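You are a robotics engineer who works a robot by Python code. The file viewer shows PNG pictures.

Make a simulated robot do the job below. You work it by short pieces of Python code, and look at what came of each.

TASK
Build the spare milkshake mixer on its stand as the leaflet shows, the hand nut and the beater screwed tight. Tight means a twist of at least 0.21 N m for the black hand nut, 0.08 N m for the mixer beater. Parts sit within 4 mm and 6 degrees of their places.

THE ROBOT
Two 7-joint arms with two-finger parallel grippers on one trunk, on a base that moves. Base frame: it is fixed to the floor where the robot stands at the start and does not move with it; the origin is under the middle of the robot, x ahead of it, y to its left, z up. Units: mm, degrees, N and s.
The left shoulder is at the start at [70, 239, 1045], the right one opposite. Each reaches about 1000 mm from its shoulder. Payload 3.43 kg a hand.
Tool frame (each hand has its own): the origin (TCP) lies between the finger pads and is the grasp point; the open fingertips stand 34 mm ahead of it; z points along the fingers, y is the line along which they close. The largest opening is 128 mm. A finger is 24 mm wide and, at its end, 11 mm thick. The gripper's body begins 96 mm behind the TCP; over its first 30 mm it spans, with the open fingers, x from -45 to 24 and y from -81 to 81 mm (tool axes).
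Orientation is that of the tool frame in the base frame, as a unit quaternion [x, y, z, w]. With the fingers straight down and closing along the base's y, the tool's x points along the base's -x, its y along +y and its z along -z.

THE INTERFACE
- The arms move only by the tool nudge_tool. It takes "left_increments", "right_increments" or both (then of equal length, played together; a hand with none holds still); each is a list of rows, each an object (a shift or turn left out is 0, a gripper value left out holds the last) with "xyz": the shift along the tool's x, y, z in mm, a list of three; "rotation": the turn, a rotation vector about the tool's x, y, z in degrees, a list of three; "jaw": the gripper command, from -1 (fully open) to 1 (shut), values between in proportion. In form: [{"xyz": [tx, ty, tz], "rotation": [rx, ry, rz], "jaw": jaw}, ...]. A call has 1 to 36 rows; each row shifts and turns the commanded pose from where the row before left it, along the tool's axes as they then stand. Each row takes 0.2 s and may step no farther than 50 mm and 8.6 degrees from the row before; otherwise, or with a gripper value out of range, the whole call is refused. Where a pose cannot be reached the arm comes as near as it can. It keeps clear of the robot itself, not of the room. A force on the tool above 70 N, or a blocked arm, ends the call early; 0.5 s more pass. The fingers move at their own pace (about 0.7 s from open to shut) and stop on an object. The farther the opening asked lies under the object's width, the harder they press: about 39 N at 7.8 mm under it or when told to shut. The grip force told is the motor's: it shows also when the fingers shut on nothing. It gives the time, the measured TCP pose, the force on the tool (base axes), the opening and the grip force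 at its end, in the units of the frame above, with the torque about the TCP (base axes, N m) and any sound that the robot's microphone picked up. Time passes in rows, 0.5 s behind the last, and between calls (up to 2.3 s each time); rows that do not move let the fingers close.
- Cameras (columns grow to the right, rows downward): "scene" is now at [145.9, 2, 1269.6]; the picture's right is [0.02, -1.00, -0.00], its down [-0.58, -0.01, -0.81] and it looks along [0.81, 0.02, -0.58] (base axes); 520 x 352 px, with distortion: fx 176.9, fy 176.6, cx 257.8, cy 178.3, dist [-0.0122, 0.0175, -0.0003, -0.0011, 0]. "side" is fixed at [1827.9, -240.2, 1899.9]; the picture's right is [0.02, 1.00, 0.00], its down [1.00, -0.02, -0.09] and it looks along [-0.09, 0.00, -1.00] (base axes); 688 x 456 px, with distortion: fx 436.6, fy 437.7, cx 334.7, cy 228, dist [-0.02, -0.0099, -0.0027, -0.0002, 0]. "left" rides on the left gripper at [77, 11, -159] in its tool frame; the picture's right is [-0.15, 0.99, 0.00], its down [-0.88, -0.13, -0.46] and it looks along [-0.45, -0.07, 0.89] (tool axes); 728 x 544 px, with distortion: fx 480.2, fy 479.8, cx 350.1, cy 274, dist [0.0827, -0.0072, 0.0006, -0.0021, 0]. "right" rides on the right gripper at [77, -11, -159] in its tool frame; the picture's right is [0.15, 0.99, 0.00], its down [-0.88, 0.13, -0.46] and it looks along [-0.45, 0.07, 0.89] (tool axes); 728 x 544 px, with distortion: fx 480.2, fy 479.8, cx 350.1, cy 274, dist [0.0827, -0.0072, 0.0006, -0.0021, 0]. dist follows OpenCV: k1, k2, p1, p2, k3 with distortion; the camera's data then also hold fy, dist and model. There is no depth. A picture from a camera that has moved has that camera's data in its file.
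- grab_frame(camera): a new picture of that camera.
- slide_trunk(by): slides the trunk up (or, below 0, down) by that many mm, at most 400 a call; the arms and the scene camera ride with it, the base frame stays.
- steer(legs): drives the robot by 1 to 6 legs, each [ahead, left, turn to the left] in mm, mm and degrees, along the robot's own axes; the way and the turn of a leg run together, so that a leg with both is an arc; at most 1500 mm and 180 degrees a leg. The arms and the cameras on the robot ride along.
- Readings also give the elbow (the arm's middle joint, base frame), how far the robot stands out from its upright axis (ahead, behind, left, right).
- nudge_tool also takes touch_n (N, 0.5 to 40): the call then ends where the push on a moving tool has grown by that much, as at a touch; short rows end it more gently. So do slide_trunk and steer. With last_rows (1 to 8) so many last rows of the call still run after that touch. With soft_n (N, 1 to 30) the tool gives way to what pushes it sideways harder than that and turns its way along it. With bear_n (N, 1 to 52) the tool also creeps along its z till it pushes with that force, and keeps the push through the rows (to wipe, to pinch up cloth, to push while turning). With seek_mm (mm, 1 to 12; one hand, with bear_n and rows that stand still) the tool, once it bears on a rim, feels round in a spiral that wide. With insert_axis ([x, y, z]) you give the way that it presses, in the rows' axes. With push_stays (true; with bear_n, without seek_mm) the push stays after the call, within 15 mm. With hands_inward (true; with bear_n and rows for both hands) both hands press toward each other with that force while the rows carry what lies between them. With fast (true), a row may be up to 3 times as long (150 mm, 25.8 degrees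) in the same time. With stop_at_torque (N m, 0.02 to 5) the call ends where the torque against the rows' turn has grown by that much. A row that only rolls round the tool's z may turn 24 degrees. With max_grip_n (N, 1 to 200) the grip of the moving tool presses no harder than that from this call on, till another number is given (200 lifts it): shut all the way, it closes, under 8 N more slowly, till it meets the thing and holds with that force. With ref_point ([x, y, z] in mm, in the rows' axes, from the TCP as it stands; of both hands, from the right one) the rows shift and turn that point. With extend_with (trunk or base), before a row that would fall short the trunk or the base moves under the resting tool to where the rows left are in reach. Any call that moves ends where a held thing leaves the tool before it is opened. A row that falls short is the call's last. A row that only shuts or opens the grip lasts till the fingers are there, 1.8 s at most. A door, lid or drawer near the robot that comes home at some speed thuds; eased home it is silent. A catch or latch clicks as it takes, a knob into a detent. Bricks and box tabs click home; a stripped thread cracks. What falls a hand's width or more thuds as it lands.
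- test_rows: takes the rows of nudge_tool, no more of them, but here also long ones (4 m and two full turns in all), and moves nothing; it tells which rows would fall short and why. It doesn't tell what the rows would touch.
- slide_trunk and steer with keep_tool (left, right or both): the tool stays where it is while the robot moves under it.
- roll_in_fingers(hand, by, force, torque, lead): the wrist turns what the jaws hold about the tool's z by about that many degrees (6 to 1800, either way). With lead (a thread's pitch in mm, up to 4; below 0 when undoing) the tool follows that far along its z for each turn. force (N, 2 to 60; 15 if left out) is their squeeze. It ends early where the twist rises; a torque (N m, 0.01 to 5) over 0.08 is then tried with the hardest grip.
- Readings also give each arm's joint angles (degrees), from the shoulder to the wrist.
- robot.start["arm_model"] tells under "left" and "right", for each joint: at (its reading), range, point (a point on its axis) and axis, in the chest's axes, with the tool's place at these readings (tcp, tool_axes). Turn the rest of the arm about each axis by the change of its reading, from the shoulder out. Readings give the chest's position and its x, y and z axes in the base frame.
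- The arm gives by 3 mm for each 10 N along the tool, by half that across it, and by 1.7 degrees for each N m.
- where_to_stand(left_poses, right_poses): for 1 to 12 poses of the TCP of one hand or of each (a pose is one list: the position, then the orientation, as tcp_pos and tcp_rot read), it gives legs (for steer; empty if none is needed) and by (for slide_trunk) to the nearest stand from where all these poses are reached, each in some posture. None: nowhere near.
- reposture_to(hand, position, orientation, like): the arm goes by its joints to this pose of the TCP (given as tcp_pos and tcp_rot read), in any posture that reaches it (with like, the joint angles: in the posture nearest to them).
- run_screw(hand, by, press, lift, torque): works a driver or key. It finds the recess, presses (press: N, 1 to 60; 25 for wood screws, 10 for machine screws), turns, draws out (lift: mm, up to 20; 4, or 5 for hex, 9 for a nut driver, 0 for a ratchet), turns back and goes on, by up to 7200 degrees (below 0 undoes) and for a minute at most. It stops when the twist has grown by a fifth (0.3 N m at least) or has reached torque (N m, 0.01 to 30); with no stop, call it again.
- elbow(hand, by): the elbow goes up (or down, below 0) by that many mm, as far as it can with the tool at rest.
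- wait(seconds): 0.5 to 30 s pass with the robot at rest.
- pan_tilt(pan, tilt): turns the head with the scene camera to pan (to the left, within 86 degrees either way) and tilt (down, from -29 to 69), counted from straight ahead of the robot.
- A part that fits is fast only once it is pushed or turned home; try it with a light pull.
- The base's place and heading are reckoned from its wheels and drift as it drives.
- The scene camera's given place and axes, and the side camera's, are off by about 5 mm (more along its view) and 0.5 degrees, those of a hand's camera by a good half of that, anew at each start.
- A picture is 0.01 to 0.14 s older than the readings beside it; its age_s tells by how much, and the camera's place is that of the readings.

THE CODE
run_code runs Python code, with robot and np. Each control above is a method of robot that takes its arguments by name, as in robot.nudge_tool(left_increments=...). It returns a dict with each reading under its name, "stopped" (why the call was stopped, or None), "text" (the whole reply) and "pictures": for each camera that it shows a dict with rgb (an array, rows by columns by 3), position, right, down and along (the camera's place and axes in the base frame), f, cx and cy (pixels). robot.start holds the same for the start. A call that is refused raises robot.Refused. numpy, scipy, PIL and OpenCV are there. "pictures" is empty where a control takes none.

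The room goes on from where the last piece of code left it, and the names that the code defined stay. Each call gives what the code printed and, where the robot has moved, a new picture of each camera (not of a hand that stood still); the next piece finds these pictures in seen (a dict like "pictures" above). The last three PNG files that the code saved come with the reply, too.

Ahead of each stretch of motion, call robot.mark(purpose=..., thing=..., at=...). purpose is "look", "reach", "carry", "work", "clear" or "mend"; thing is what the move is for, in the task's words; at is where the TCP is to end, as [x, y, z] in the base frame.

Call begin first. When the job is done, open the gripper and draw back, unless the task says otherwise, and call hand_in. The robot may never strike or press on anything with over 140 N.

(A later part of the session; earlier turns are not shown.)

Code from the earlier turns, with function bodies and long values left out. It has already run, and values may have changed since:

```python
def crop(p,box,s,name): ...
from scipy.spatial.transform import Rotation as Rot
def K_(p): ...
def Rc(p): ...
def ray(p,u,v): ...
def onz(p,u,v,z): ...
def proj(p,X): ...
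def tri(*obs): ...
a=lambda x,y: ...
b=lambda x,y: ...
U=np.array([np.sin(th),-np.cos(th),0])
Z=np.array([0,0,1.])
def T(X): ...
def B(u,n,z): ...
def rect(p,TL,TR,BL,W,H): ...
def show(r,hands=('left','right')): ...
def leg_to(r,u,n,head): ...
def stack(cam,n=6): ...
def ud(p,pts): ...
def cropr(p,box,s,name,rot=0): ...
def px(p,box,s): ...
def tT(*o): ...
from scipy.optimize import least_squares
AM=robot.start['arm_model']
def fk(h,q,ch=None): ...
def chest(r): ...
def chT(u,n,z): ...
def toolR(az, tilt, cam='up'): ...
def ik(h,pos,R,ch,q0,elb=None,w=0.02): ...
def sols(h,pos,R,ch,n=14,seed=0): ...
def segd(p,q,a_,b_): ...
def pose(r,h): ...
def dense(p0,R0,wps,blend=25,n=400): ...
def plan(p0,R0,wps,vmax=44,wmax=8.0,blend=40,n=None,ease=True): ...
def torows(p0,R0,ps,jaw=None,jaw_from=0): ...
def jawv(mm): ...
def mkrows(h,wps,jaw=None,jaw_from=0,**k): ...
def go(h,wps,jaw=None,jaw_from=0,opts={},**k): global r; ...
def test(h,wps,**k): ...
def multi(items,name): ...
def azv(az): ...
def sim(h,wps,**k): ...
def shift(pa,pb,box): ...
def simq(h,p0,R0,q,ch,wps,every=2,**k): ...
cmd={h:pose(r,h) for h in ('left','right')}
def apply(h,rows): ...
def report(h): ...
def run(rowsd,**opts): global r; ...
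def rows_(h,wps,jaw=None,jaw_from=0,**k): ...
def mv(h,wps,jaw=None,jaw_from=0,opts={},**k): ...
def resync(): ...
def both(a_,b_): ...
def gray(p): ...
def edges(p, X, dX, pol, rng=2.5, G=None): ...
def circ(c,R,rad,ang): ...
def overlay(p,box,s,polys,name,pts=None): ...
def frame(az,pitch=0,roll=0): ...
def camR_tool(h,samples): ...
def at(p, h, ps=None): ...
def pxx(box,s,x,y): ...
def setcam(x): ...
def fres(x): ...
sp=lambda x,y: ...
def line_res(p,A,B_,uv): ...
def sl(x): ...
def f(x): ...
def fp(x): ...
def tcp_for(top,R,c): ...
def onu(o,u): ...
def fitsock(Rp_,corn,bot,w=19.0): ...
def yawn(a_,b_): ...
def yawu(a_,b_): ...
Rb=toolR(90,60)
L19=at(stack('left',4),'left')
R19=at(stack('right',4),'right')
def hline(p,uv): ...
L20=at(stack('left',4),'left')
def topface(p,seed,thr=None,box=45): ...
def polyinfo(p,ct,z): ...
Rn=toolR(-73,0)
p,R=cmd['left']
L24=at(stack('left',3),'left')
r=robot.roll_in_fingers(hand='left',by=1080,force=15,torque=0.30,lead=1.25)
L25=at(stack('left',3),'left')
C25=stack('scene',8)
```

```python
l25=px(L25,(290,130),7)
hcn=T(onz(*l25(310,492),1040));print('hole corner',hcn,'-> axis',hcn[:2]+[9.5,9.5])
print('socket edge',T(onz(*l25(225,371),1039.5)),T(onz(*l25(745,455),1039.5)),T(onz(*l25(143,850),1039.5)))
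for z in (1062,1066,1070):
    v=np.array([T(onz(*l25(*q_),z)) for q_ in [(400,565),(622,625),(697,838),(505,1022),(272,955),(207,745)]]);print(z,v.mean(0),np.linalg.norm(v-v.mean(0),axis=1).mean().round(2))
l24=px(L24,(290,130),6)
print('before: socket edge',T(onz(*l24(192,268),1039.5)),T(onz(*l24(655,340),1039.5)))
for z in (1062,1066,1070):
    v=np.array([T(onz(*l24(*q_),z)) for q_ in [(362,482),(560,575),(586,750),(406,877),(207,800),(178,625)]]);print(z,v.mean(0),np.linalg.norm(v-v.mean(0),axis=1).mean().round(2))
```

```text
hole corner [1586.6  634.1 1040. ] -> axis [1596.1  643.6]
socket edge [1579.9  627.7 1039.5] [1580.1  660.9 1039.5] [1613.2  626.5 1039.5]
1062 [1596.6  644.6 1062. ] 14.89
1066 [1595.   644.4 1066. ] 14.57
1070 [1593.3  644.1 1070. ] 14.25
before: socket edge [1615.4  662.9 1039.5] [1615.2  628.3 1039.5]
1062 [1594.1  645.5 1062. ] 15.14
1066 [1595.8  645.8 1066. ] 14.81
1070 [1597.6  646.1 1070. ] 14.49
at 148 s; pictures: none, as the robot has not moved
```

```python
r=robot.roll_in_fingers(hand='left',by=720,force=15,torque=0.30,lead=1.25)
print('\n'.join(l for l in r['text'].split('\n') if not l.startswith(('right','chest','head','trunk','stands','robot'))));print(r['stopped']);cmd['left']=pose(r,'left');report('left')
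L26=at(stack('left',3),'left');r26=r
cropr(L26,(290,130,450,300),6,'a.png')
```

```text
t: 192.2
left_tcp_pos: [1678.6, -390.3, 1081.2]
left_tcp_rot: [0.857, -0.516, -0.011, 0.0]
left_contact_force: [-0.1, -0.2, -0.6]
left_mean force: [-0.22, 0.15, -0.08]
left_ft_torque: [-0.03, 0.0, 0.02]
left_finger_gap: 45.2
left_grip_force: 0.1
left_joint angles: [92.1, -4.8, -87.8, 109.0, -87.0, 92.1, -3.0]
left_elbow: [1475.7, -123.8, 1309.5]
fingers rolled: 446.0
strokes: 5
stopped: the twist at the wrist rose to the torque asked for
the twist at the wrist rose to the torque asked for
left cmdT [1597.8  645.9 1081.2] read-cmd [0. 0. 0.] [0.0, 0.0, 0.0] F_T [ 0.  -0.2 -0.6] M_T [-0.02, -0.02, 0.02] gap 45.2 grip 0.1
   q [92.1, -4.8, -87.8, 109.0, -87.0, 92.1, -3.0] elbowT [1278.5  747.2 1309.5]
at 192 s; pictures: scene, left, side, a.png
```

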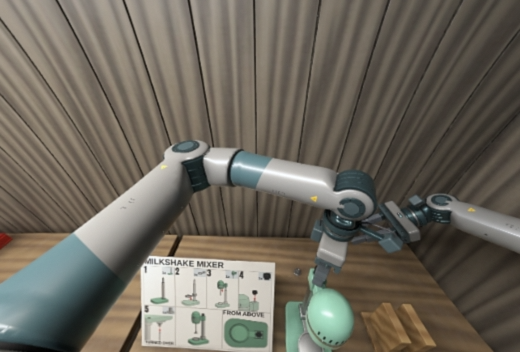

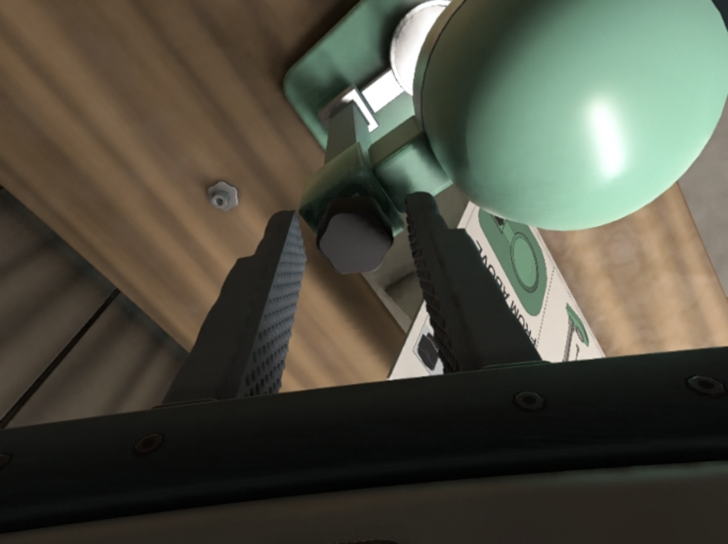

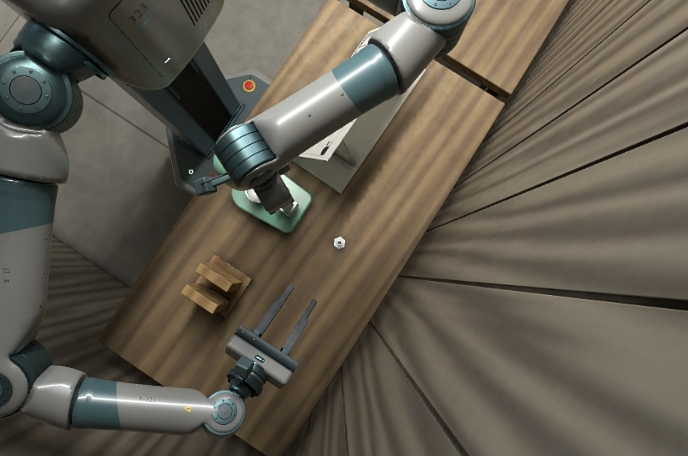

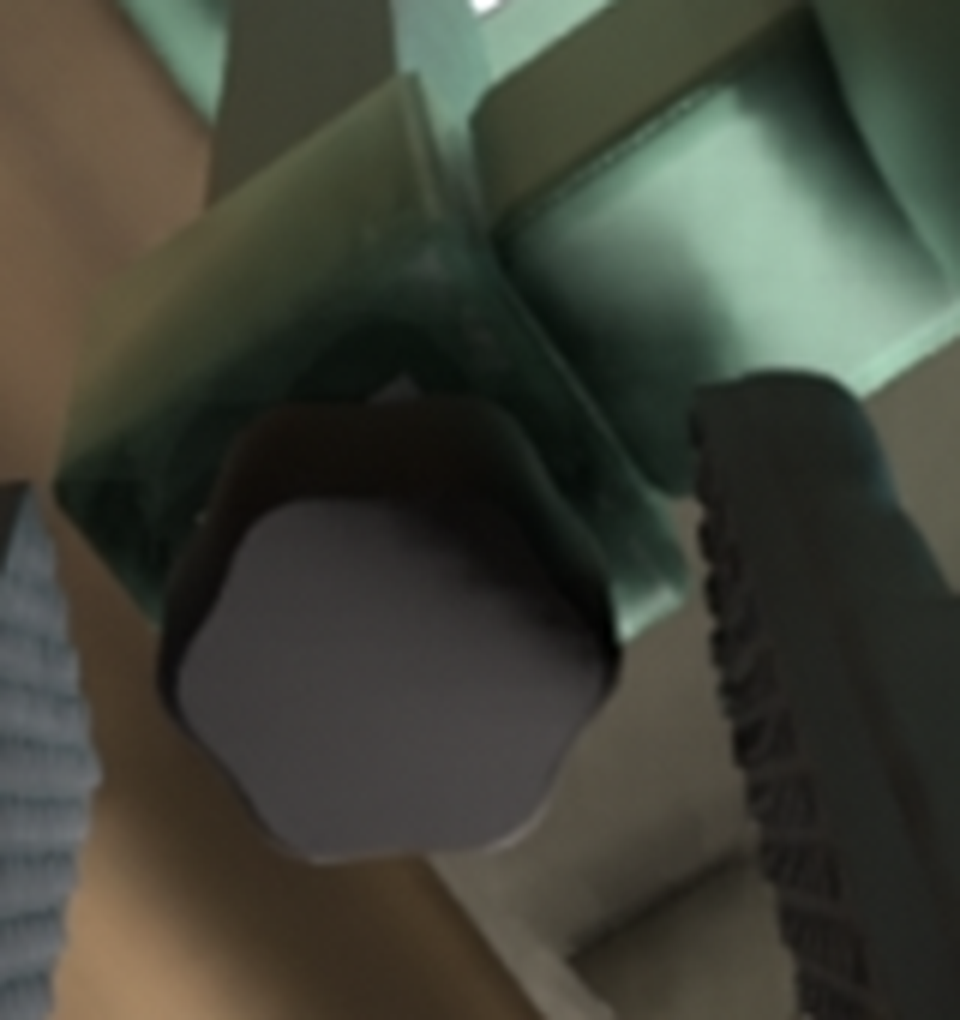

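```python
l26=px(L26,(290,130),6)
v=np.array([onz(*l26(*q_),1064) for q_ in [(178,688),(272,507),(478,498),(606,662),(515,840),(308,853)]]);c_=v.mean(0);p,R=cmd['left']
d=(v-c_)@R;print('centre in tool',R.T@(c_-p),np.degrees(np.arctan2(d[:,1],d[:,0]))%60)
a0=np.mean(np.degrees(np.arctan2(d[:,1],d[:,0]))%60);a0=a0-60 if a0>30 else a0;print(a0)
def torque(h,n=6):
    global r
    M=[];F=[]
    for i in range(n):
        r=robot.wait(seconds=0.5);M.append(r[h+'_ft_torque']);F.append(r[h+'_mean force'])
    return T(np.mean(F,0)).round(2).tolist(),T(np.mean(M,0)).round(3).tolist()
o=R.T@(c_-p)
rows=[{'xyz':[float(o[0]*.6),float(o[1]*.6),0],'rotation':[0,0,float(a0/2)]},{'rotation':[0,0,float(a0/2)]},{},{'jaw':1.0},{}]
run({'left':rows},max_grip_n=200)
run({'left':[{'rotation':[0,0,0.4]}]*20},stop_at_torque=0.27)
```

```text
centre in tool [-0.2  0.5 17.2] [35.9 35.5 31.5 33.9 33.8 32.2]
-26.170739177430505
stopped: None t 194.0 rows [5]
  > left joints allow a turn about the tool's z of: [190.0, -150.0]
left cmdT [1597.5  645.7 1081.2] read-cmd [ 0.2 -1.1 -0.7] [0.04, -0.31, 0.55] F_T [-1.1  0.4 -0.1] M_T [-0.2, -0.12, 0.06] gap 30.7 grip 39.4
   q [92.5, -4.7, -88.3, 109.1, -86.9, 91.4, 23.7] elbowT [1277.   749.1 1314. ]
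stopped: stopped in row 4 (left hand): the torque grew by the amount asked; the commanded pose is now the measured one t 195.2 rows [20]
  > left joints allow a turn about the tool's z of: [190.0, -150.0]
  > stopped in row 4 (left hand): the torque grew by the amount asked; the commanded pose is now the measured one
left cmdT [1597.7  644.6 1080.5] read-cmd [0. 0. 0.] [0.0, 0.0, 0.0] F_T [1.1 1.  0. ] M_T [-0.2, -0.14, 0.12] gap 30.7 grip 39.3
   q [92.5, -4.7, -88.3, 109.1, -86.9, 91.5, 23.5] elbowT [1277.   749.1 1314. ]
at 195 s; pictures: scene, left, side
```

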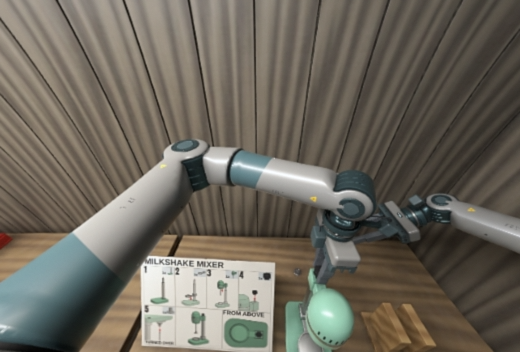

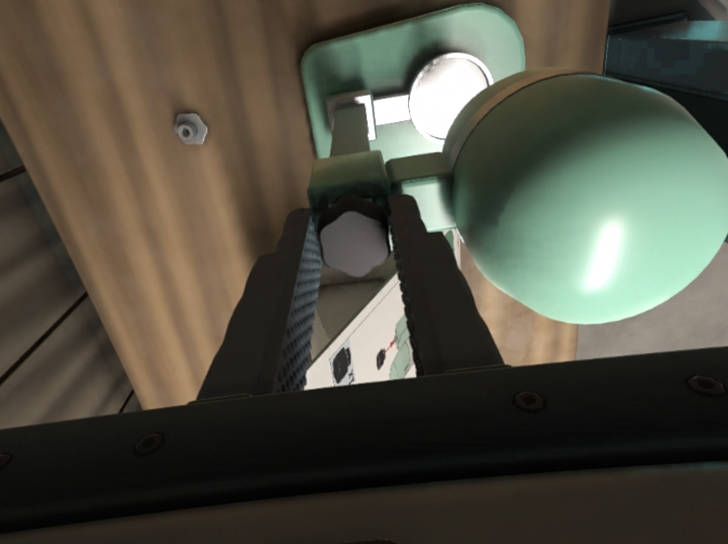

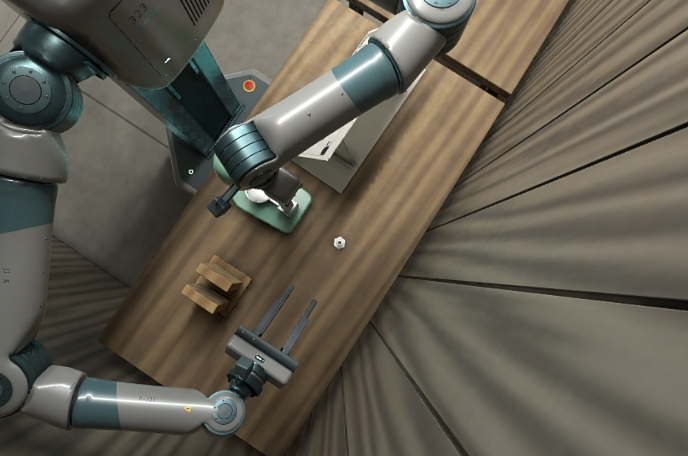

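```python
p,R=cmd['left']
rl=[{'jaw':jawv(50)},{}]+rows_('left',[(p+Z*55,R),(B(1350,690,1130),toolR(-80,45))],blend=25)
BT=B(1602,805,0);pb=azv(90)
gb=BT-pb*19.4+Z*774.5
pre=gb-pb*18+Z*28
rr=rows_('right',[(pre,Rb)],jaw=jawv(36),n=len(rl)-2)
d_=both(rl,[{},{}]+rr)
print(robot.test_rows(left_increments=d_['left'],right_increments=d_['right'])['text'])
robot.mark(purpose='reach',thing='mixer beater',at=list(gb))
run(d_)
R27=at(stack('right',4),'right');L27=at(stack('left',4),'left');r27=r
cropr(R27,(270,130,440,300),7,'a.png')
```

```text
every row is in reach
stopped: None t 199.0 rows [11, 11]
  > left joints allow a turn about the tool's z of: [170.0, -170.0]
  > right joints allow a turn about the tool's z of: [320.0, -80.0]
left cmdT [1350.  690. 1130.] read-cmd [-2.6 -0.1 -0.1] [0.1, -0.28, 0.09] F_T [-0.   0.4 -0.8] M_T [-0.01, -0.01, 0.01] gap 49.5 grip 0.0
   q [70.9, 57.4, -66.2, 140.1, -91.5, 57.2, 0.5] elbowT [ 867.3  569.7 1223.9]
right cmdT [1639.4  805.   802.5] read-cmd [-1.3  0.7  1.7] [0.08, 0.04, 0.1] F_T [ 0.3 -0.2  0.3] M_T [-0.02, -0.02, 0.02] gap 36.3 grip 0.0
   q [48.0, 49.3, -82.9, 81.3, -40.5, 46.3, -102.1] elbowT [1991.4  551.3 1094.7]
at 199 s; pictures: scene, right, left, side, a.png
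```

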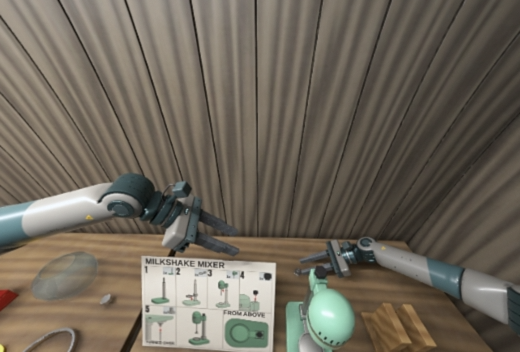

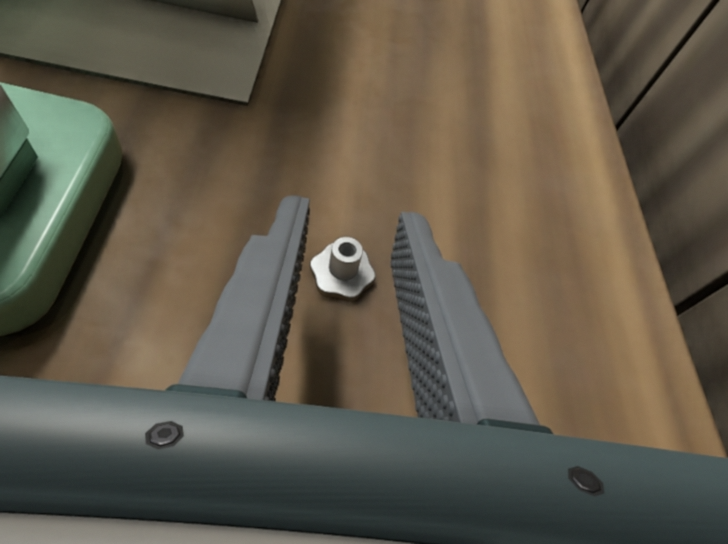

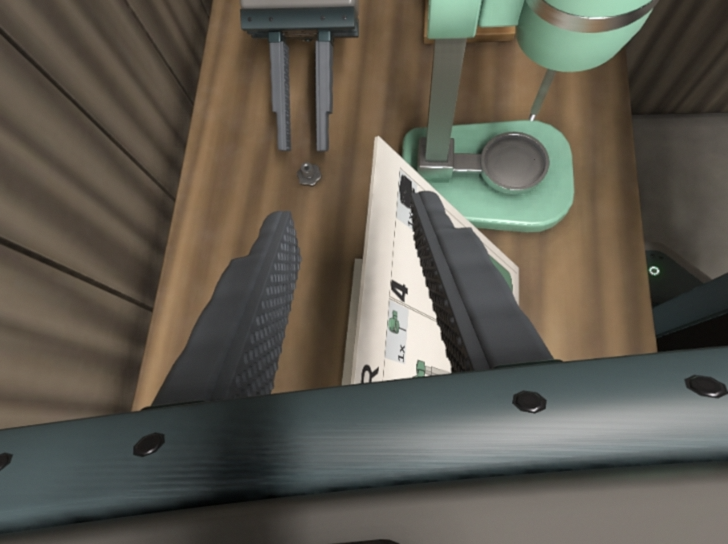

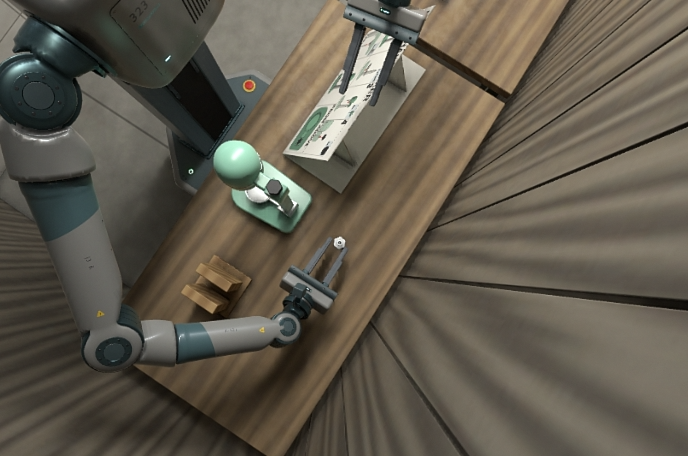

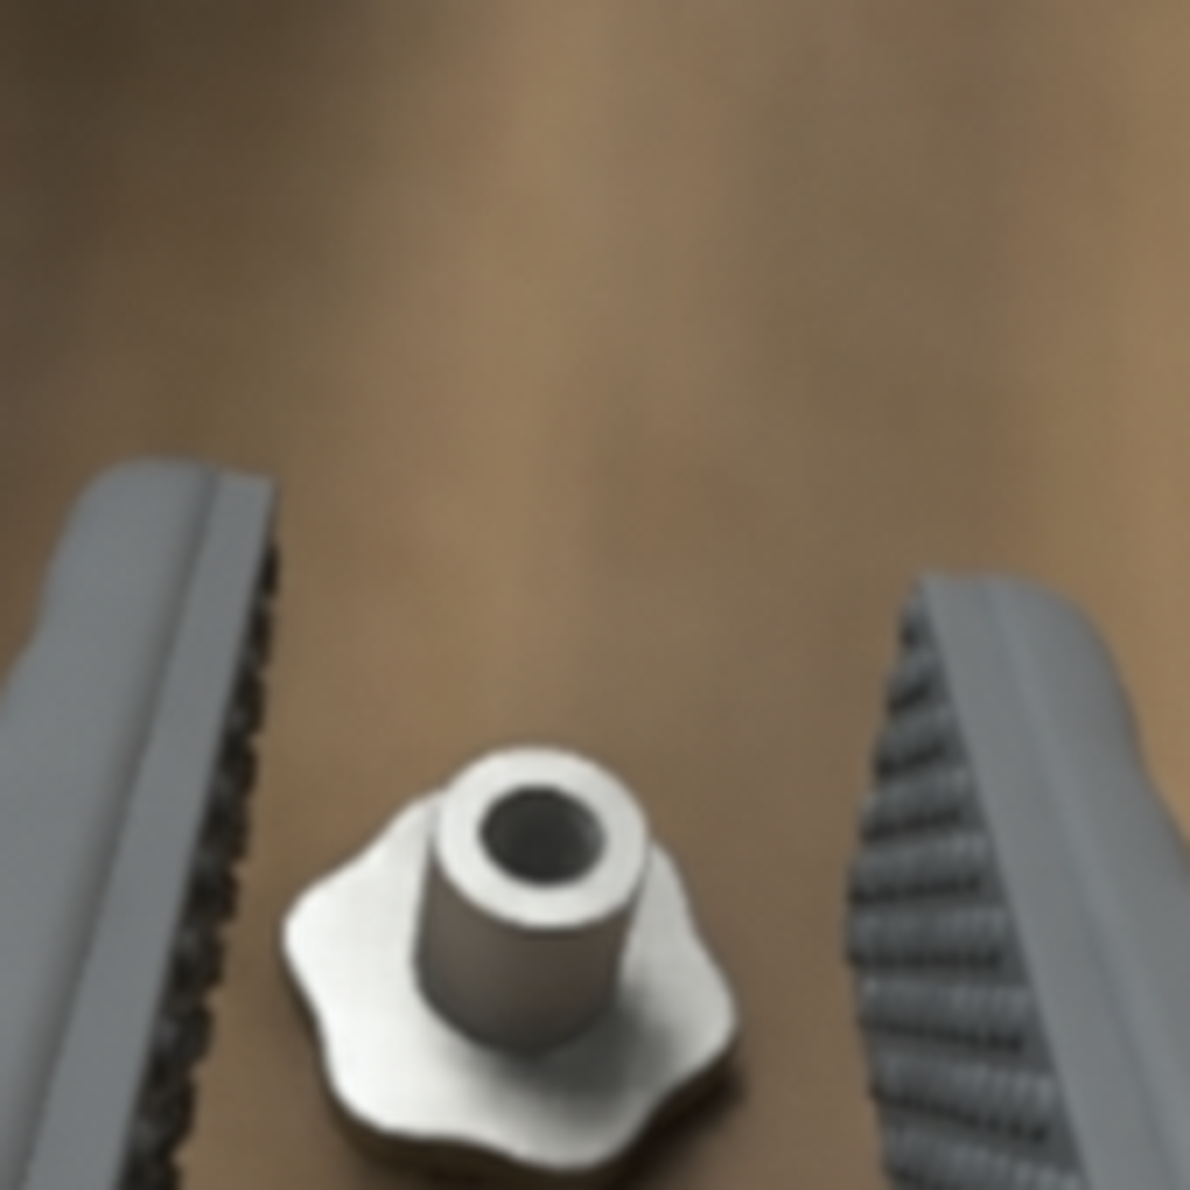

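```python
r27_=px(R27,(270,130),7)
cropr(L27,(265,125,345,200),13,'a.png')
for z in (758,762,766):
    print(z,'top',T(onz(*r27_(542,836),z)),'outer',np.linalg.norm(onz(*r27_(436,822),z)-onz(*r27_(649,850),z)).round(2),'hole',np.linalg.norm(onz(*r27_(478,828),z)-onz(*r27_(606,845),z)).round(2))
for z in (741,745,749):
    v=[T(onz(*r27_(*q_),z)) for q_ in [(283,925),(737,1015)]];print(z,'disc',(v[0]+v[1])/2,np.linalg.norm(v[0]-v[1]).round(1),'hub foot',T(onz(*r27_(515,1052),z)))
print(tT(r27_(542,836),(L20,672,6)),tT(r27_(542,836),(L19,482.3,12.7)))
print('plate corner',tT((R27,248,102),(R19,282,181)),tT((R27,248,102),(L19,515,147)))
```

```text
758 top [1599.4  805.6  758. ] outer 14.86 hole 8.93
762 top [1602.3  805.3  762. ] outer 14.54 hole 8.74
766 top [1605.2  805.1  766. ] outer 14.22 hole 8.55
741 disc [1599.4  805.3  741. ] 33.9 hub foot [1606.4  806.2  741. ]
745 disc [1602.1  805.1  745. ] 33.2 hub foot [1608.9  806.   745. ]
749 disc [1604.7  804.9  749. ] 32.6 hub foot [1611.5  805.7  749. ]
(array([1602.5,  805.2,  762.5]), array([0.2, 0.2])) (array([1601.4,  805.2,  760.9]), array([0.3, 0.3]))
plate corner (array([1481.,  736.,  738.]), array([0.4, 0.4])) (array([1484.9,  736.6,  740.9]), array([0.1, 0.1]))
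at 199 s; pictures: a.png
```

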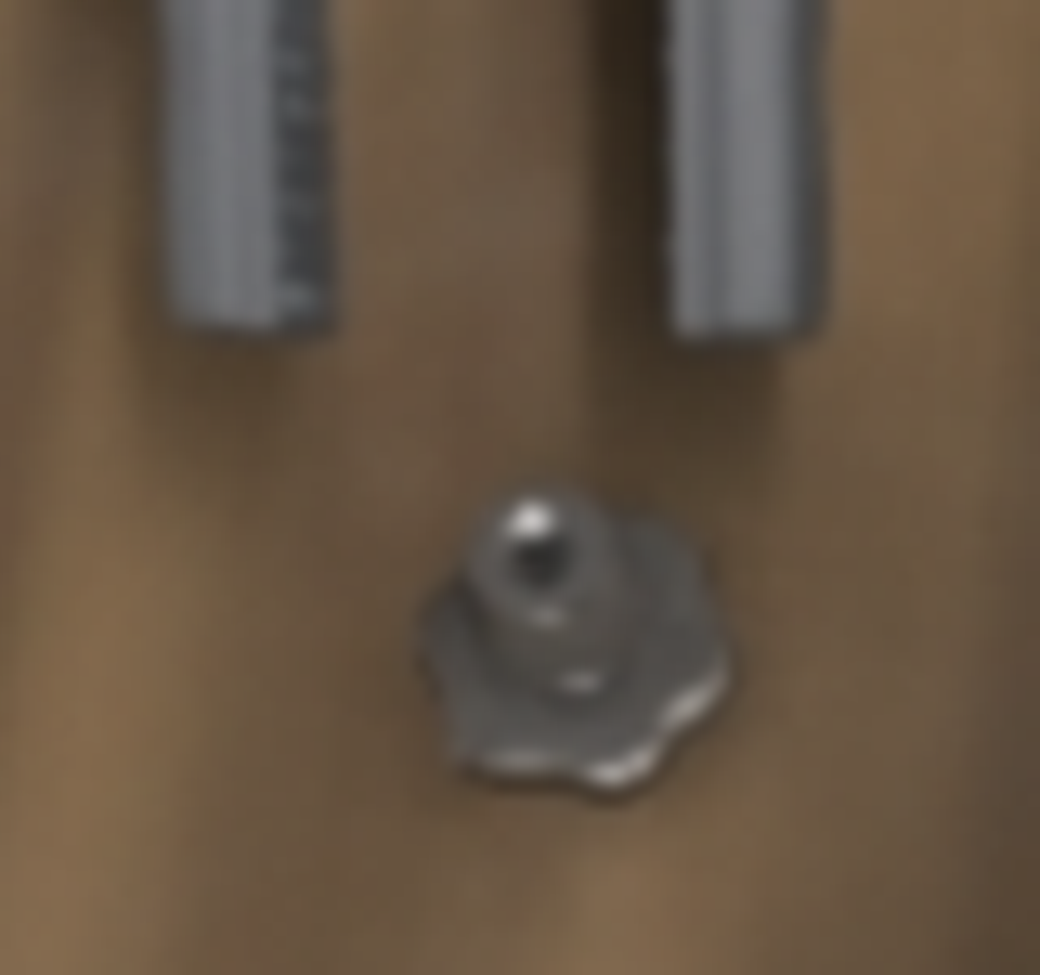

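```python
BT=B(1602.2,805.3,0)
gb=BT-pb*19.4+Z*775.2
rows=rows_('right',[(gb,Rb)],jaw=jawv(26),vmax=12)+[{},{'jaw':1.0},{}]
run({'right':rows},max_grip_n=15)
R28=at(stack('right',4),'right');L28=at(stack('left',4),'left');r28=r
cropr(R28,(300,170,410,280),10,'a.png');cropr(L28,(265,125,345,200),12,'b.png')
```

```text
stopped: None t 201.7 rows [7]
  > right joints allow a turn about the tool's z of: [320.0, -80.0]
right cmdT [1621.6  805.3  775.2] read-cmd [-0.4  0.9  0.1] [0.23, 0.08, 0.15] F_T [ 0.1 -0.2  0.6] M_T [0.0, 0.03, -0.04] gap 14.0 grip 15.6
   q [45.9, 45.8, -82.3, 77.5, -40.7, 45.9, -104.2] elbowT [1973.9  557.  1075.6]
at 202 s; pictures: scene, right, side, a.png, b.png
```

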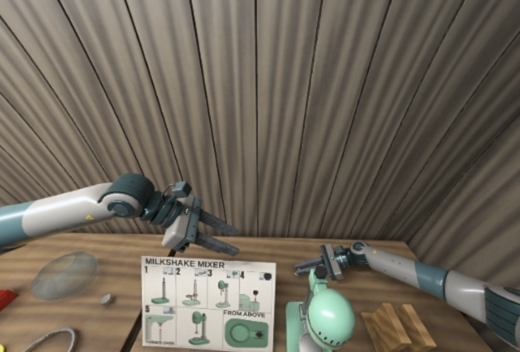

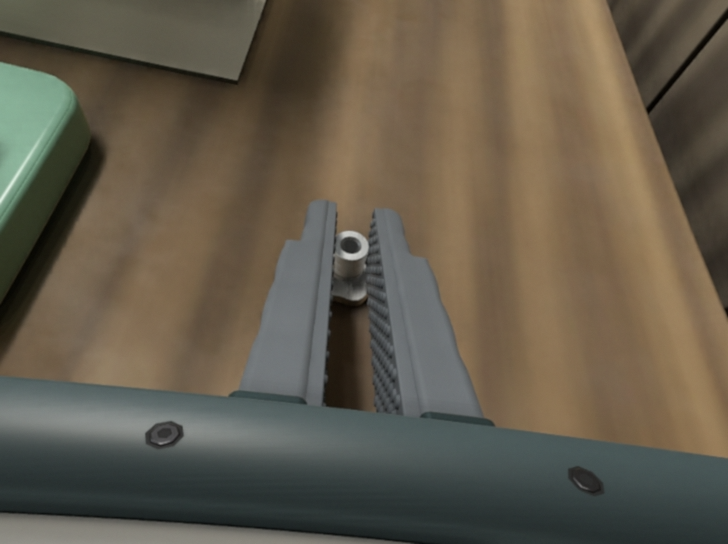

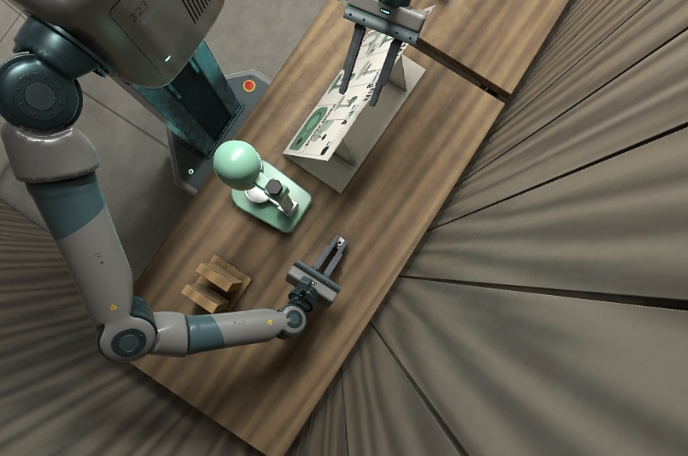

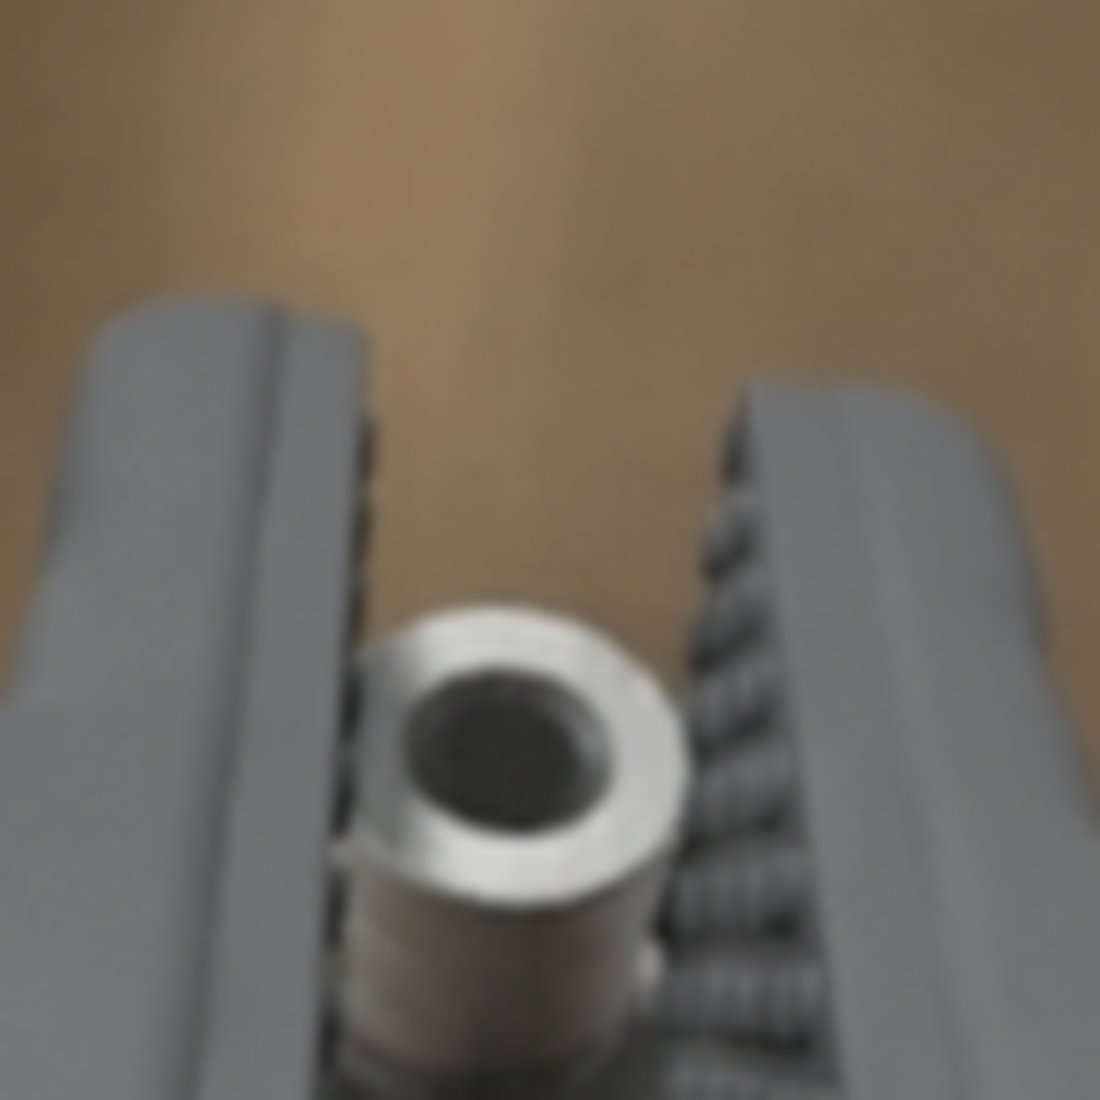

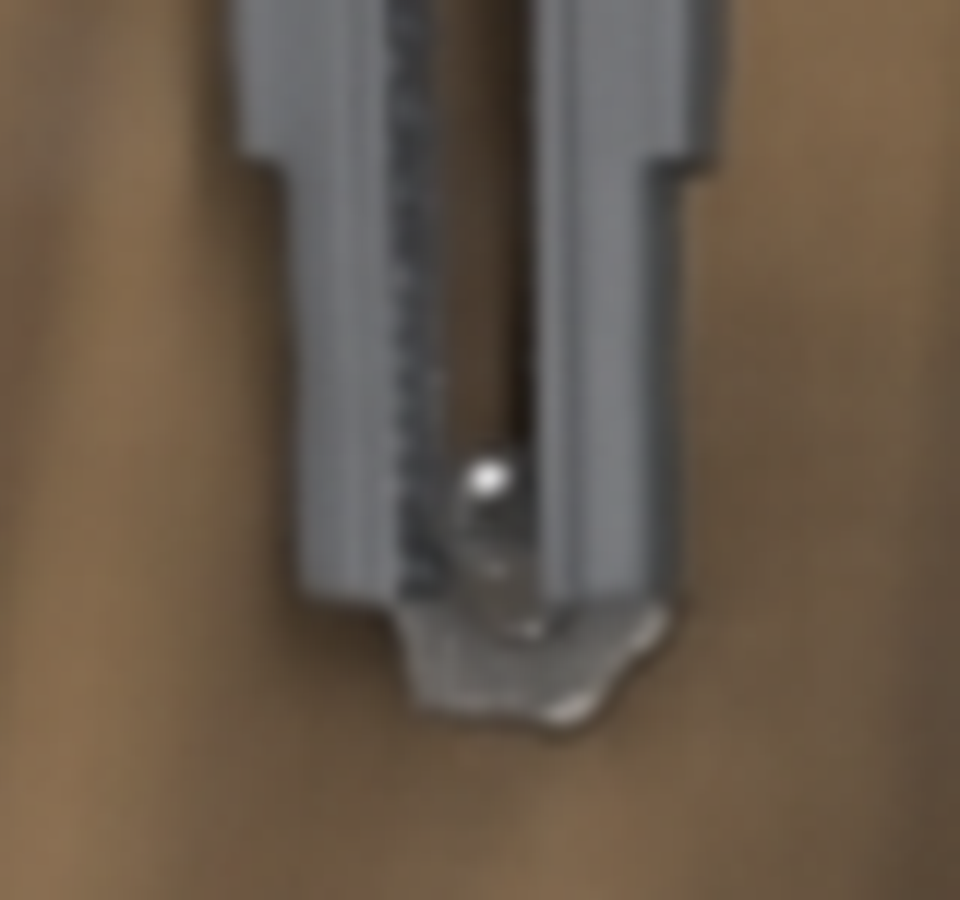

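```python
p,R=cmd['right'];r28_=px(R28,(300,170),10);l28=px(L28,(265,125),12)
tipl=p+R@np.array([-12,-7-1,34.]);tipr=p+R@np.array([-12,7+1,34.])
pr=(proj(L28,[tipl,tipr])-[265,125]+.5)*12;print(pr)
corr=(pr.mean(0)-np.array([(548+445)/2,597]))/12
X,e=tri(r28_(510,750),(L28,*(np.array(l28(497,516)[1:])+corr)));print(T(X),e,R.T@(X-p))
for z in (760,762,764): X=onz(*r28_(510,750),z);print(z,T(X),R.T@(X-p),np.linalg.norm(onz(*r28_(406,738),z)-onz(*r28_(613,762),z)).round(2))
SP=B(1596,555,872)
def strokepose(az,c,X,tilt=60): R=toolR(az,tilt);return X-R@c,R
cb_=R.T@(onz(*r28_(510,750),762)-p)
for base in [(1446,255,1293),(1446,85,1293),(1380,85,1293),(1380,140,1400),(1446,85,1200),(1500,40,1293)]:
    ch=chT(*base);q=np.array(r['right_joint angles'],float);print(base)
    for az in range(110,-70,-5):
        q,e,pts=ik('right',*strokepose(az,cb_,SP),ch,q,w=0.01)
        if az in (110,65,20,-20,-45,-65):print('  ',az,np.round(q),round(e,1),'el',T(pts[3]),'wr',T(pts[5]))
```

```text
[[592.7 585.3]
 [448.1 583.1]]
[1600.8  804.2  760.2] [1.1 1.1] [-2.6 -1.1 25.5]
760 [1600.4  805.3  760. ] [-2.6 -0.  26. ] 8.59
762 [1601.9  805.1  762. ] [-1.6 -0.2 23.7] 8.48
764 [1603.4  805.   764. ] [-0.6 -0.3 21.4] 8.37
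(1446, 255, 1293)
   110 [ 47.  66. -90. 121. -57.  42. -92.] 0.0 el [2063.   471.2 1154.2] wr [1806.5  631.8 1003.2]
   65 [  59.   70. -130.  139.  -56.  -23.  -87.] 0.0 el [2080.8  453.4 1190.3] wr [1799.2  460.5 1003.2]
   20 [  33.   47. -127.  144.  -57.  -93.  -87.] 16.2 el [1981.4  475.8 1023.6] wr [1673.4  342.1  983.6]
   -20 [  -1.   25.  -84.  140.  -65. -115. -105.] 0.0 el [1837.9  319.6  892. ] wr [1519.5  344.3 1003.2]
   -45 [ -13.    7.  -64.  130.  -77. -115. -110.] 0.0 el [1707.9  241.   872. ] wr [1437.7  396.4 1003.2]
   -65 [ -16.   -8.  -50.  122.  -86. -115. -107.] 0.0 el [1604.4  225.4  882.6] wr [1393.   460.1 1003.2]
(1446, 85, 1293)
   110 [ 56.  52. -86.  94. -46.  59. -98.] 0.0 el [2004.3  391.5 1135.5] wr [1806.5  631.8 1003.2]
   65 [  68.   63. -117.  121.  -52.   -6.  -72.] 0.0 el [2053.5  350.3 1197.1] wr [1799.2  460.5 1003.2]
   20 [  57.   48. -120.  137.  -28.  -77.  -80.] 0.0 el [1986.7  400.3 1116. ] wr [1672.8  344.5 1003.2]
   -20 [  26.   27.  -81.  131.  -33. -115.  -94.] 0.0 el [1851.3  328.8  939.5] wr [1519.5  344.3 1003.2]
   -45 [   8.    6.  -54.  119.  -57. -115. -110.] 0.0 el [1701.7  230.9  871.8] wr [1437.7  396.4 1003.2]
   -65 [   6.   -9.  -40.  107.  -71. -115. -108.] 0.0 el [1595.3  219.2  879.1] wr [1393.   460.1 1003.2]
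(1380, 85, 1293)
   110 [  55.   57.  -84.   90.  -44.   66. -104.] 0.0 el [1960.3  366.7 1146.1] wr [1806.5  631.8 1003.2]
   65 [ 47.  72. -90. 117. -44.   9. -85.] 0.0 el [2016.1  271.1 1180.7] wr [1799.2  460.5 1003.2]
   20 [  45.   62. -104.  137.  -30.  -61.  -86.] 0.0 el [1984.6  305.1 1128.1] wr [1672.8  344.5 1003.2]
   -20 [  35.   38.  -91.  135.  -25. -114.  -82.] 0.0 el [1857.5  354.5  999.7] wr [1519.5  344.3 1003.2]
   -45 [   8.   15.  -52.  125.  -50. -115. -108.] 0.0 el [1705.   229.9  880.1] wr [1437.7  396.4 1003.2]
   -65 [   5.   -2.  -38.  113.  -66. -115. -110.] 0.0 el [1587.3  217.3  870.4] wr [1393.   460.1 1003.2]
(1380, 140, 1400)
   110 [  44.   54.  -86.   85.  -44.   60. -115.] 0.0 el [1948.6  400.5 1204.9] wr [1806.5  631.8 1003.2]
   65 [  19.   66.  -72.  109.  -28.   11. -115.] 0.0 el [1997.4  282.  1211.2] wr [1799.2  460.5 1003.2]
   20 [ -15.   49.  -44.  124.  -36.  -37. -110.] 0.0 el [1930.1  152.  1108.8] wr [1672.8  344.5 1003.2]
   -20 [ -19.   20.  -39.  123.  -52.  -70. -109.] 0.0 el [1749.9   96.7 1006. ] wr [1519.5  344.3 1003.2]
   -45 [ -16.    4.  -35.  114.  -64.  -85. -104.] 0.0 el [1627.7  117.6  980.2] wr [1437.7  396.4 1003.2]
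   -65 [-10.  -7. -30. 105. -72. -96. -97.] 0.0 el [1550.4  161.8  978.8] wr [1393.   460.1 1003.2]
(1446, 85, 1200)
   110 [ 63.  57. -84. 103. -46.  60. -88.] 0.0 el [2025.1  387.3 1085.5] wr [1806.5  631.8 1003.2]
   65 [  52.   70.  -83.  131. -116.   17.   -4.] 0.0 el [2077.4  291.6 1095.3] wr [1799.2  460.5 1003.2]
   20 [ -12.    5.   -5.  144. -164.   71.   -9.] 32.8 el [1718.    94.3  775.9] wr [1677.2  364.7  974.9]
   -20 [ -27.  -23.    8.  144. -164.   48.  -24.] 133.1 el [1522.3   -0.3  833. ] wr [1650.7  297.6  928.6]
   -45 [ -32.  -23.    9.  141. -164.   34.  -16.] 229.1 el [1522.8  -30.5  846.6] wr [1651.4  278.   898. ]
   -65 [ -33.  -23.   11.  137. -164.   25.   -9.] 309.1 el [1523.7  -37.9  850.1] wr [1655.  273.  872.]
(1500, 40, 1293)
   110 [ 59.  44. -87.  87. -46.  58. -95.] 0.0 el [2011.7  392.4 1125.4] wr [1806.5  631.8 1003.2]
   65 [  76.   51. -124.  117.  -48.  -12.  -68.] 0.0 el [2057.7  380.8 1206.1] wr [1799.2  460.5 1003.2]
   20 [  66.   37. -123.  132.  -20.  -80.  -75.] 0.0 el [1974.8  426.6 1131.5] wr [1672.8  344.5 1003.2]
   -20 [  32.   20.  -82.  122.  -27. -115.  -93.] 0.0 el [1852.4  330.   945. ] wr [1519.5  344.3 1003.2]
   -45 [  14.   -1.  -55.  108.  -54. -115. -107.] 0.0 el [1708.5  232.5  884.2] wr [1437.7  396.4 1003.2]
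   -65 [  12.  -15.  -41.   94.  -69. -115. -103.] 0.0 el [1607.9  219.9  900.8] wr [1393.   460.1 1003.2]
at 202 s; pictures: none, as the robot has not moved
```

```python
def ikm(h,pos,R,ch,q0):
    lo,hi=np.array(AM[h]['range']).T
    def f(q):
        tp,tR,pts=fk(h,q,ch)
        return np.concatenate([tp-pos,300*Rot.from_matrix(R.T@tR).as_rotvec(),0.01*(q-q0),0.03*np.maximum(0,25-(hi-q)),0.03*np.maximum(0,25-(q-lo))])
    s=least_squares(f,np.clip(q0,lo+1e-3,hi-1e-3),bounds=(lo,hi),max_nfev=25)
    return s.x,np.linalg.norm(s.fun[:6]),fk(h,s.x,ch)[2],np.min(np.minimum(hi-s.x,s.x-lo))
res=[]
for u_ in (1330,1400,1470):
  for n_ in (-60,0,60):
    for z_ in (1293,1400):
        ch=chT(u_,n_,z_);q=np.array(r['right_joint angles'],float);out=[]
        for az in range(110,-66,-12):
            q,e,pts,mg=ikm('right',*strokepose(az,cb_,SP),ch,q);out.append((az,e,mg,*T(pts[3])))
        o=np.array(out);print((u_,n_,z_),'err',o[:,1].max().round(1),'margin@110,14,-22,-46,-58',o[[0,8,11,13,14],2].round(0),'el@-46',o[13,3:].round(0),'maxu',o[:,3].max().round(0))
```

```text
(1330, -60, 1293) err 0.0 margin@110,14,-22,-46,-58 [25. 24. 19.  3.  4.] el@-46 [1722.  227.  958.] maxu 1944.0
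(1330, -60, 1400) err 8.5 margin@110,14,-22,-46,-58 [ 8. 39. 34. 20. 19.] el@-46 [1680.  166. 1018.] maxu 1911.0
(1330, 0, 1293) err 0.0 margin@110,14,-22,-46,-58 [35. 17. 16. 12. 17.] el@-46 [1650.  167.  884.] maxu 1962.0
(1330, 0, 1400) err 0.0 margin@110,14,-22,-46,-58 [32. 32. 32. 24. 22.] el@-46 [1646.  136.  984.] maxu 1928.0
(1330, 60, 1293) err 0.0 margin@110,14,-22,-46,-58 [41. 10. 10. 19. 18.] el@-46 [1597.  136.  865.] maxu 1975.0
(1330, 60, 1400) err 0.0 margin@110,14,-22,-46,-58 [40. 26. 26. 26. 23.] el@-46 [1636.  128.  976.] maxu 1942.0
(1400, -60, 1293) err 0.0 margin@110,14,-22,-46,-58 [34. 23. 12.  3.  9.] el@-46 [1709.  217.  926.] maxu 1987.0
(1400, -60, 1400) err 0.0 margin@110,14,-22,-46,-58 [24. 38. 29. 19. 18.] el@-46 [1677.  163. 1003.] maxu 1958.0
(1400, 0, 1293) err 0.0 margin@110,14,-22,-46,-58 [42. 15. 11. 13. 14.] el@-46 [1640.  163.  875.] maxu 2008.0
(1400, 0, 1400) err 0.0 margin@110,14,-22,-46,-58 [40. 31. 28. 21. 18.] el@-46 [1662.  150.  980.] maxu 1979.0
(1400, 60, 1293) err 0.0 margin@110,14,-22,-46,-58 [49.  8. 11. 18. 13.] el@-46 [1611.  145.  865.] maxu 2025.0
(1400, 60, 1400) err 0.0 margin@110,14,-22,-46,-58 [48. 25. 29. 22. 19.] el@-46 [1654.  144.  972.] maxu 1994.0
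(1470, -60, 1293) err 0.0 margin@110,14,-22,-46,-58 [41. 24.  8.  3.  9.] el@-46 [1707.  216.  919.] maxu 2028.0
(1470, -60, 1400) err 0.0 margin@110,14,-22,-46,-58 [34. 39. 23. 18. 15.] el@-46 [1686.  172. 1005.] maxu 1997.0
(1470, 0, 1293) err 230.2 margin@110,14,-22,-46,-58 [49.  0.  0.  0.  0.] el@-46 [1546.  -34.  909.] maxu 2049.0
(1470, 0, 1400) err 0.0 margin@110,14,-22,-46,-58 [47. 31. 23. 19. 14.] el@-46 [1674.  161.  983.] maxu 2018.0
(1470, 60, 1293) err 0.0 margin@110,14,-22,-46,-58 [54.  9. 13. 15.  8.] el@-46 [1626.  153.  873.] maxu 2063.0
(1470, 60, 1400) err 0.0 margin@110,14,-22,-46,-58 [55. 26. 22. 20. 13.] el@-46 [1670.  157.  974.] maxu 2037.0
at 202 s; pictures: none, as the robot has not moved
```

```python
robot.mark(purpose='carry',thing='mixer beater',at=list(B(1580,540,870)))
z0=r['chest position'][2]
r=robot.slide_trunk(by=112);dz=r['chest position'][2]-z0;print(r['stopped'],dz)
for h in cmd: cmd[h]=(cmd[h][0]+Z*dz,cmd[h][1]);report(h)
p,R=cmd['right']
mv('right',[(p+U*78-Z*14,R)],vmax=34)
leg=leg_to(r,1440,18,54.6);print(leg)
r=robot.steer(legs=[leg]); show(r);resync()
R29=at(stack('right',5),'right');L29=at(stack('left',4),'left');r29=r
```

```text
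None 109.90000000000009
left cmdT [1350.   690.  1239.9] read-cmd [-0.7  0.9  0.3] [0.1, -0.28, 0.09] F_T [ 0.1 -0.   0.4] M_T [0.01, -0.03, 0.0] gap 49.5 grip 0.0
   q [71.6, 57.4, -66.8, 140.1, -91.4, 57.0, 0.6] elbowT [ 865.4  575.1 1336.5]
right cmdT [1621.6  805.3  885.1] read-cmd [-1.4  1.3  0.5] [0.16, 0.17, 0.31] F_T [0.1 0.3 0.2] M_T [0.02, 0.01, -0.01] gap 14.0 grip 16.0
   q [47.1, 45.9, -84.3, 77.7, -39.1, 45.2, -105.1] elbowT [1974.   558.5 1192.7]
stopped: None t 204.9 rows [4]
  > right joints allow a turn about the tool's z of: [320.0, -70.0]
right cmdT [1699.6  805.3  871.1] read-cmd [-1.2  0.5  1.8] [0.16, 0.17, 0.31] F_T [ 0.  -0.2 -0.8] M_T [0.01, -0.01, 0.01] gap 14.0 grip 15.9
   q [44.1, 48.6, -80.2, 69.4, -36.3, 55.0, -112.5] elbowT [1988.1  540.6 1187.8]
[-236.78146899767154, 3.4979366869041826, 0.0]
stopped: None t 207.6
left T [1346.3  448.5 1240.1] pos [1359.4, -407.2, 1240.1] rot [0.901, -0.202, 0.376, 0.083] F [0.3, -0.3, 0.8] M [-0.03, -0.01, 0.02] gap 49.5 grip 0.0
   q [71.7, 57.4, -66.8, 140.2, -91.3, 57.0, 0.8] elbowT [ 864.3  330.4 1338.6]
right T [1696.6  564.2  873.2] pos [1712.5, -513.9, 873.2] rot [0.261, 0.826, 0.149, -0.478] F [0.3, -0.2, 0.2] M [0.01, 0.0, 0.0] gap 14.0 grip 15.5
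   q [44.3, 48.7, -80.3, 69.6, -36.4, 54.9, -112.1] elbowT [1991.1  297.9 1188.7]
base [1189.1, -821.9, 54.8] [1445.5   11.3] chest [1193.2, -818.2, 1405.6] out [619.0, 299.0, 661.0, 615.0]
at 208 s; pictures: scene, right, left, side
```

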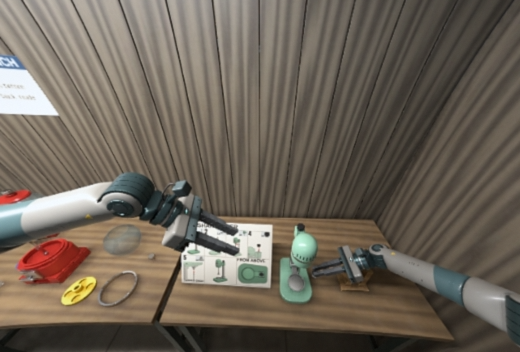

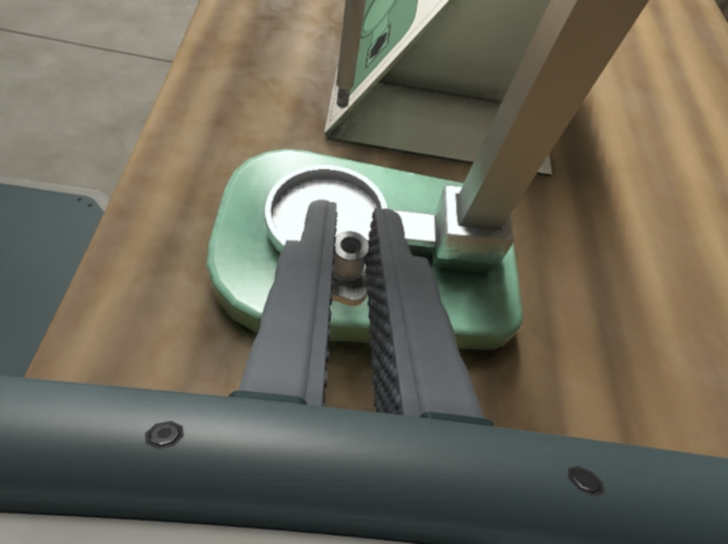

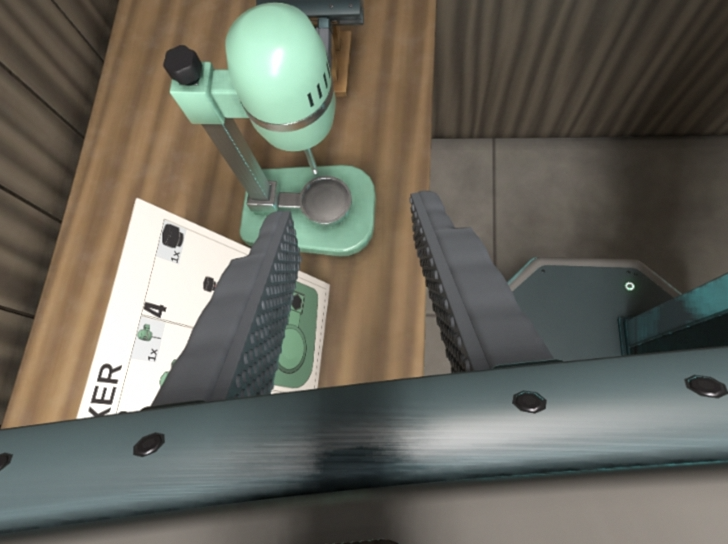

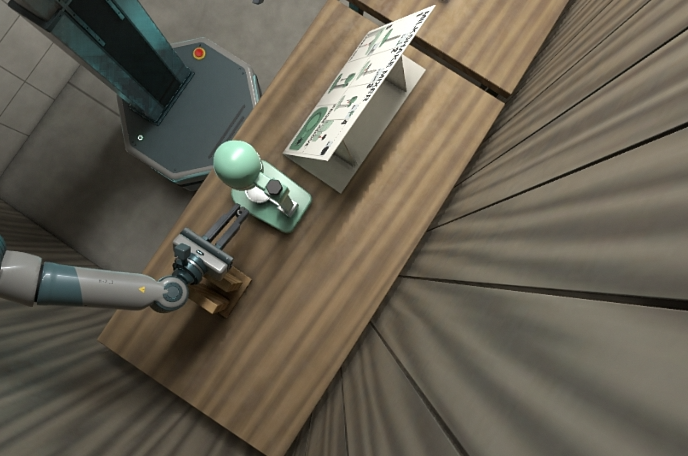

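```python
multi([(R29,(320,50,375,120),13),(L29,(295,140,335,185),16)],'a.png')
print('tip',tT((R29,342.5,103),(L29,316,173)),onu((R29,342.5,103),1596))
print('dish',T(onz(R29,326,212,794)),T(onz(L29,326,200,794)))
print('beater slip',shift(R28,R29,(338,232,366,270)))
```

```text
tip (array([1594.7,  553.2,  863. ]), array([0.3, 0.3])) [1596.   553.5  864.1]
dish [1606.1  552.   794. ] [1590.5  550.4  794. ]
beater slip [ 2.3 -0.4]
at 208 s; pictures: a.png
```

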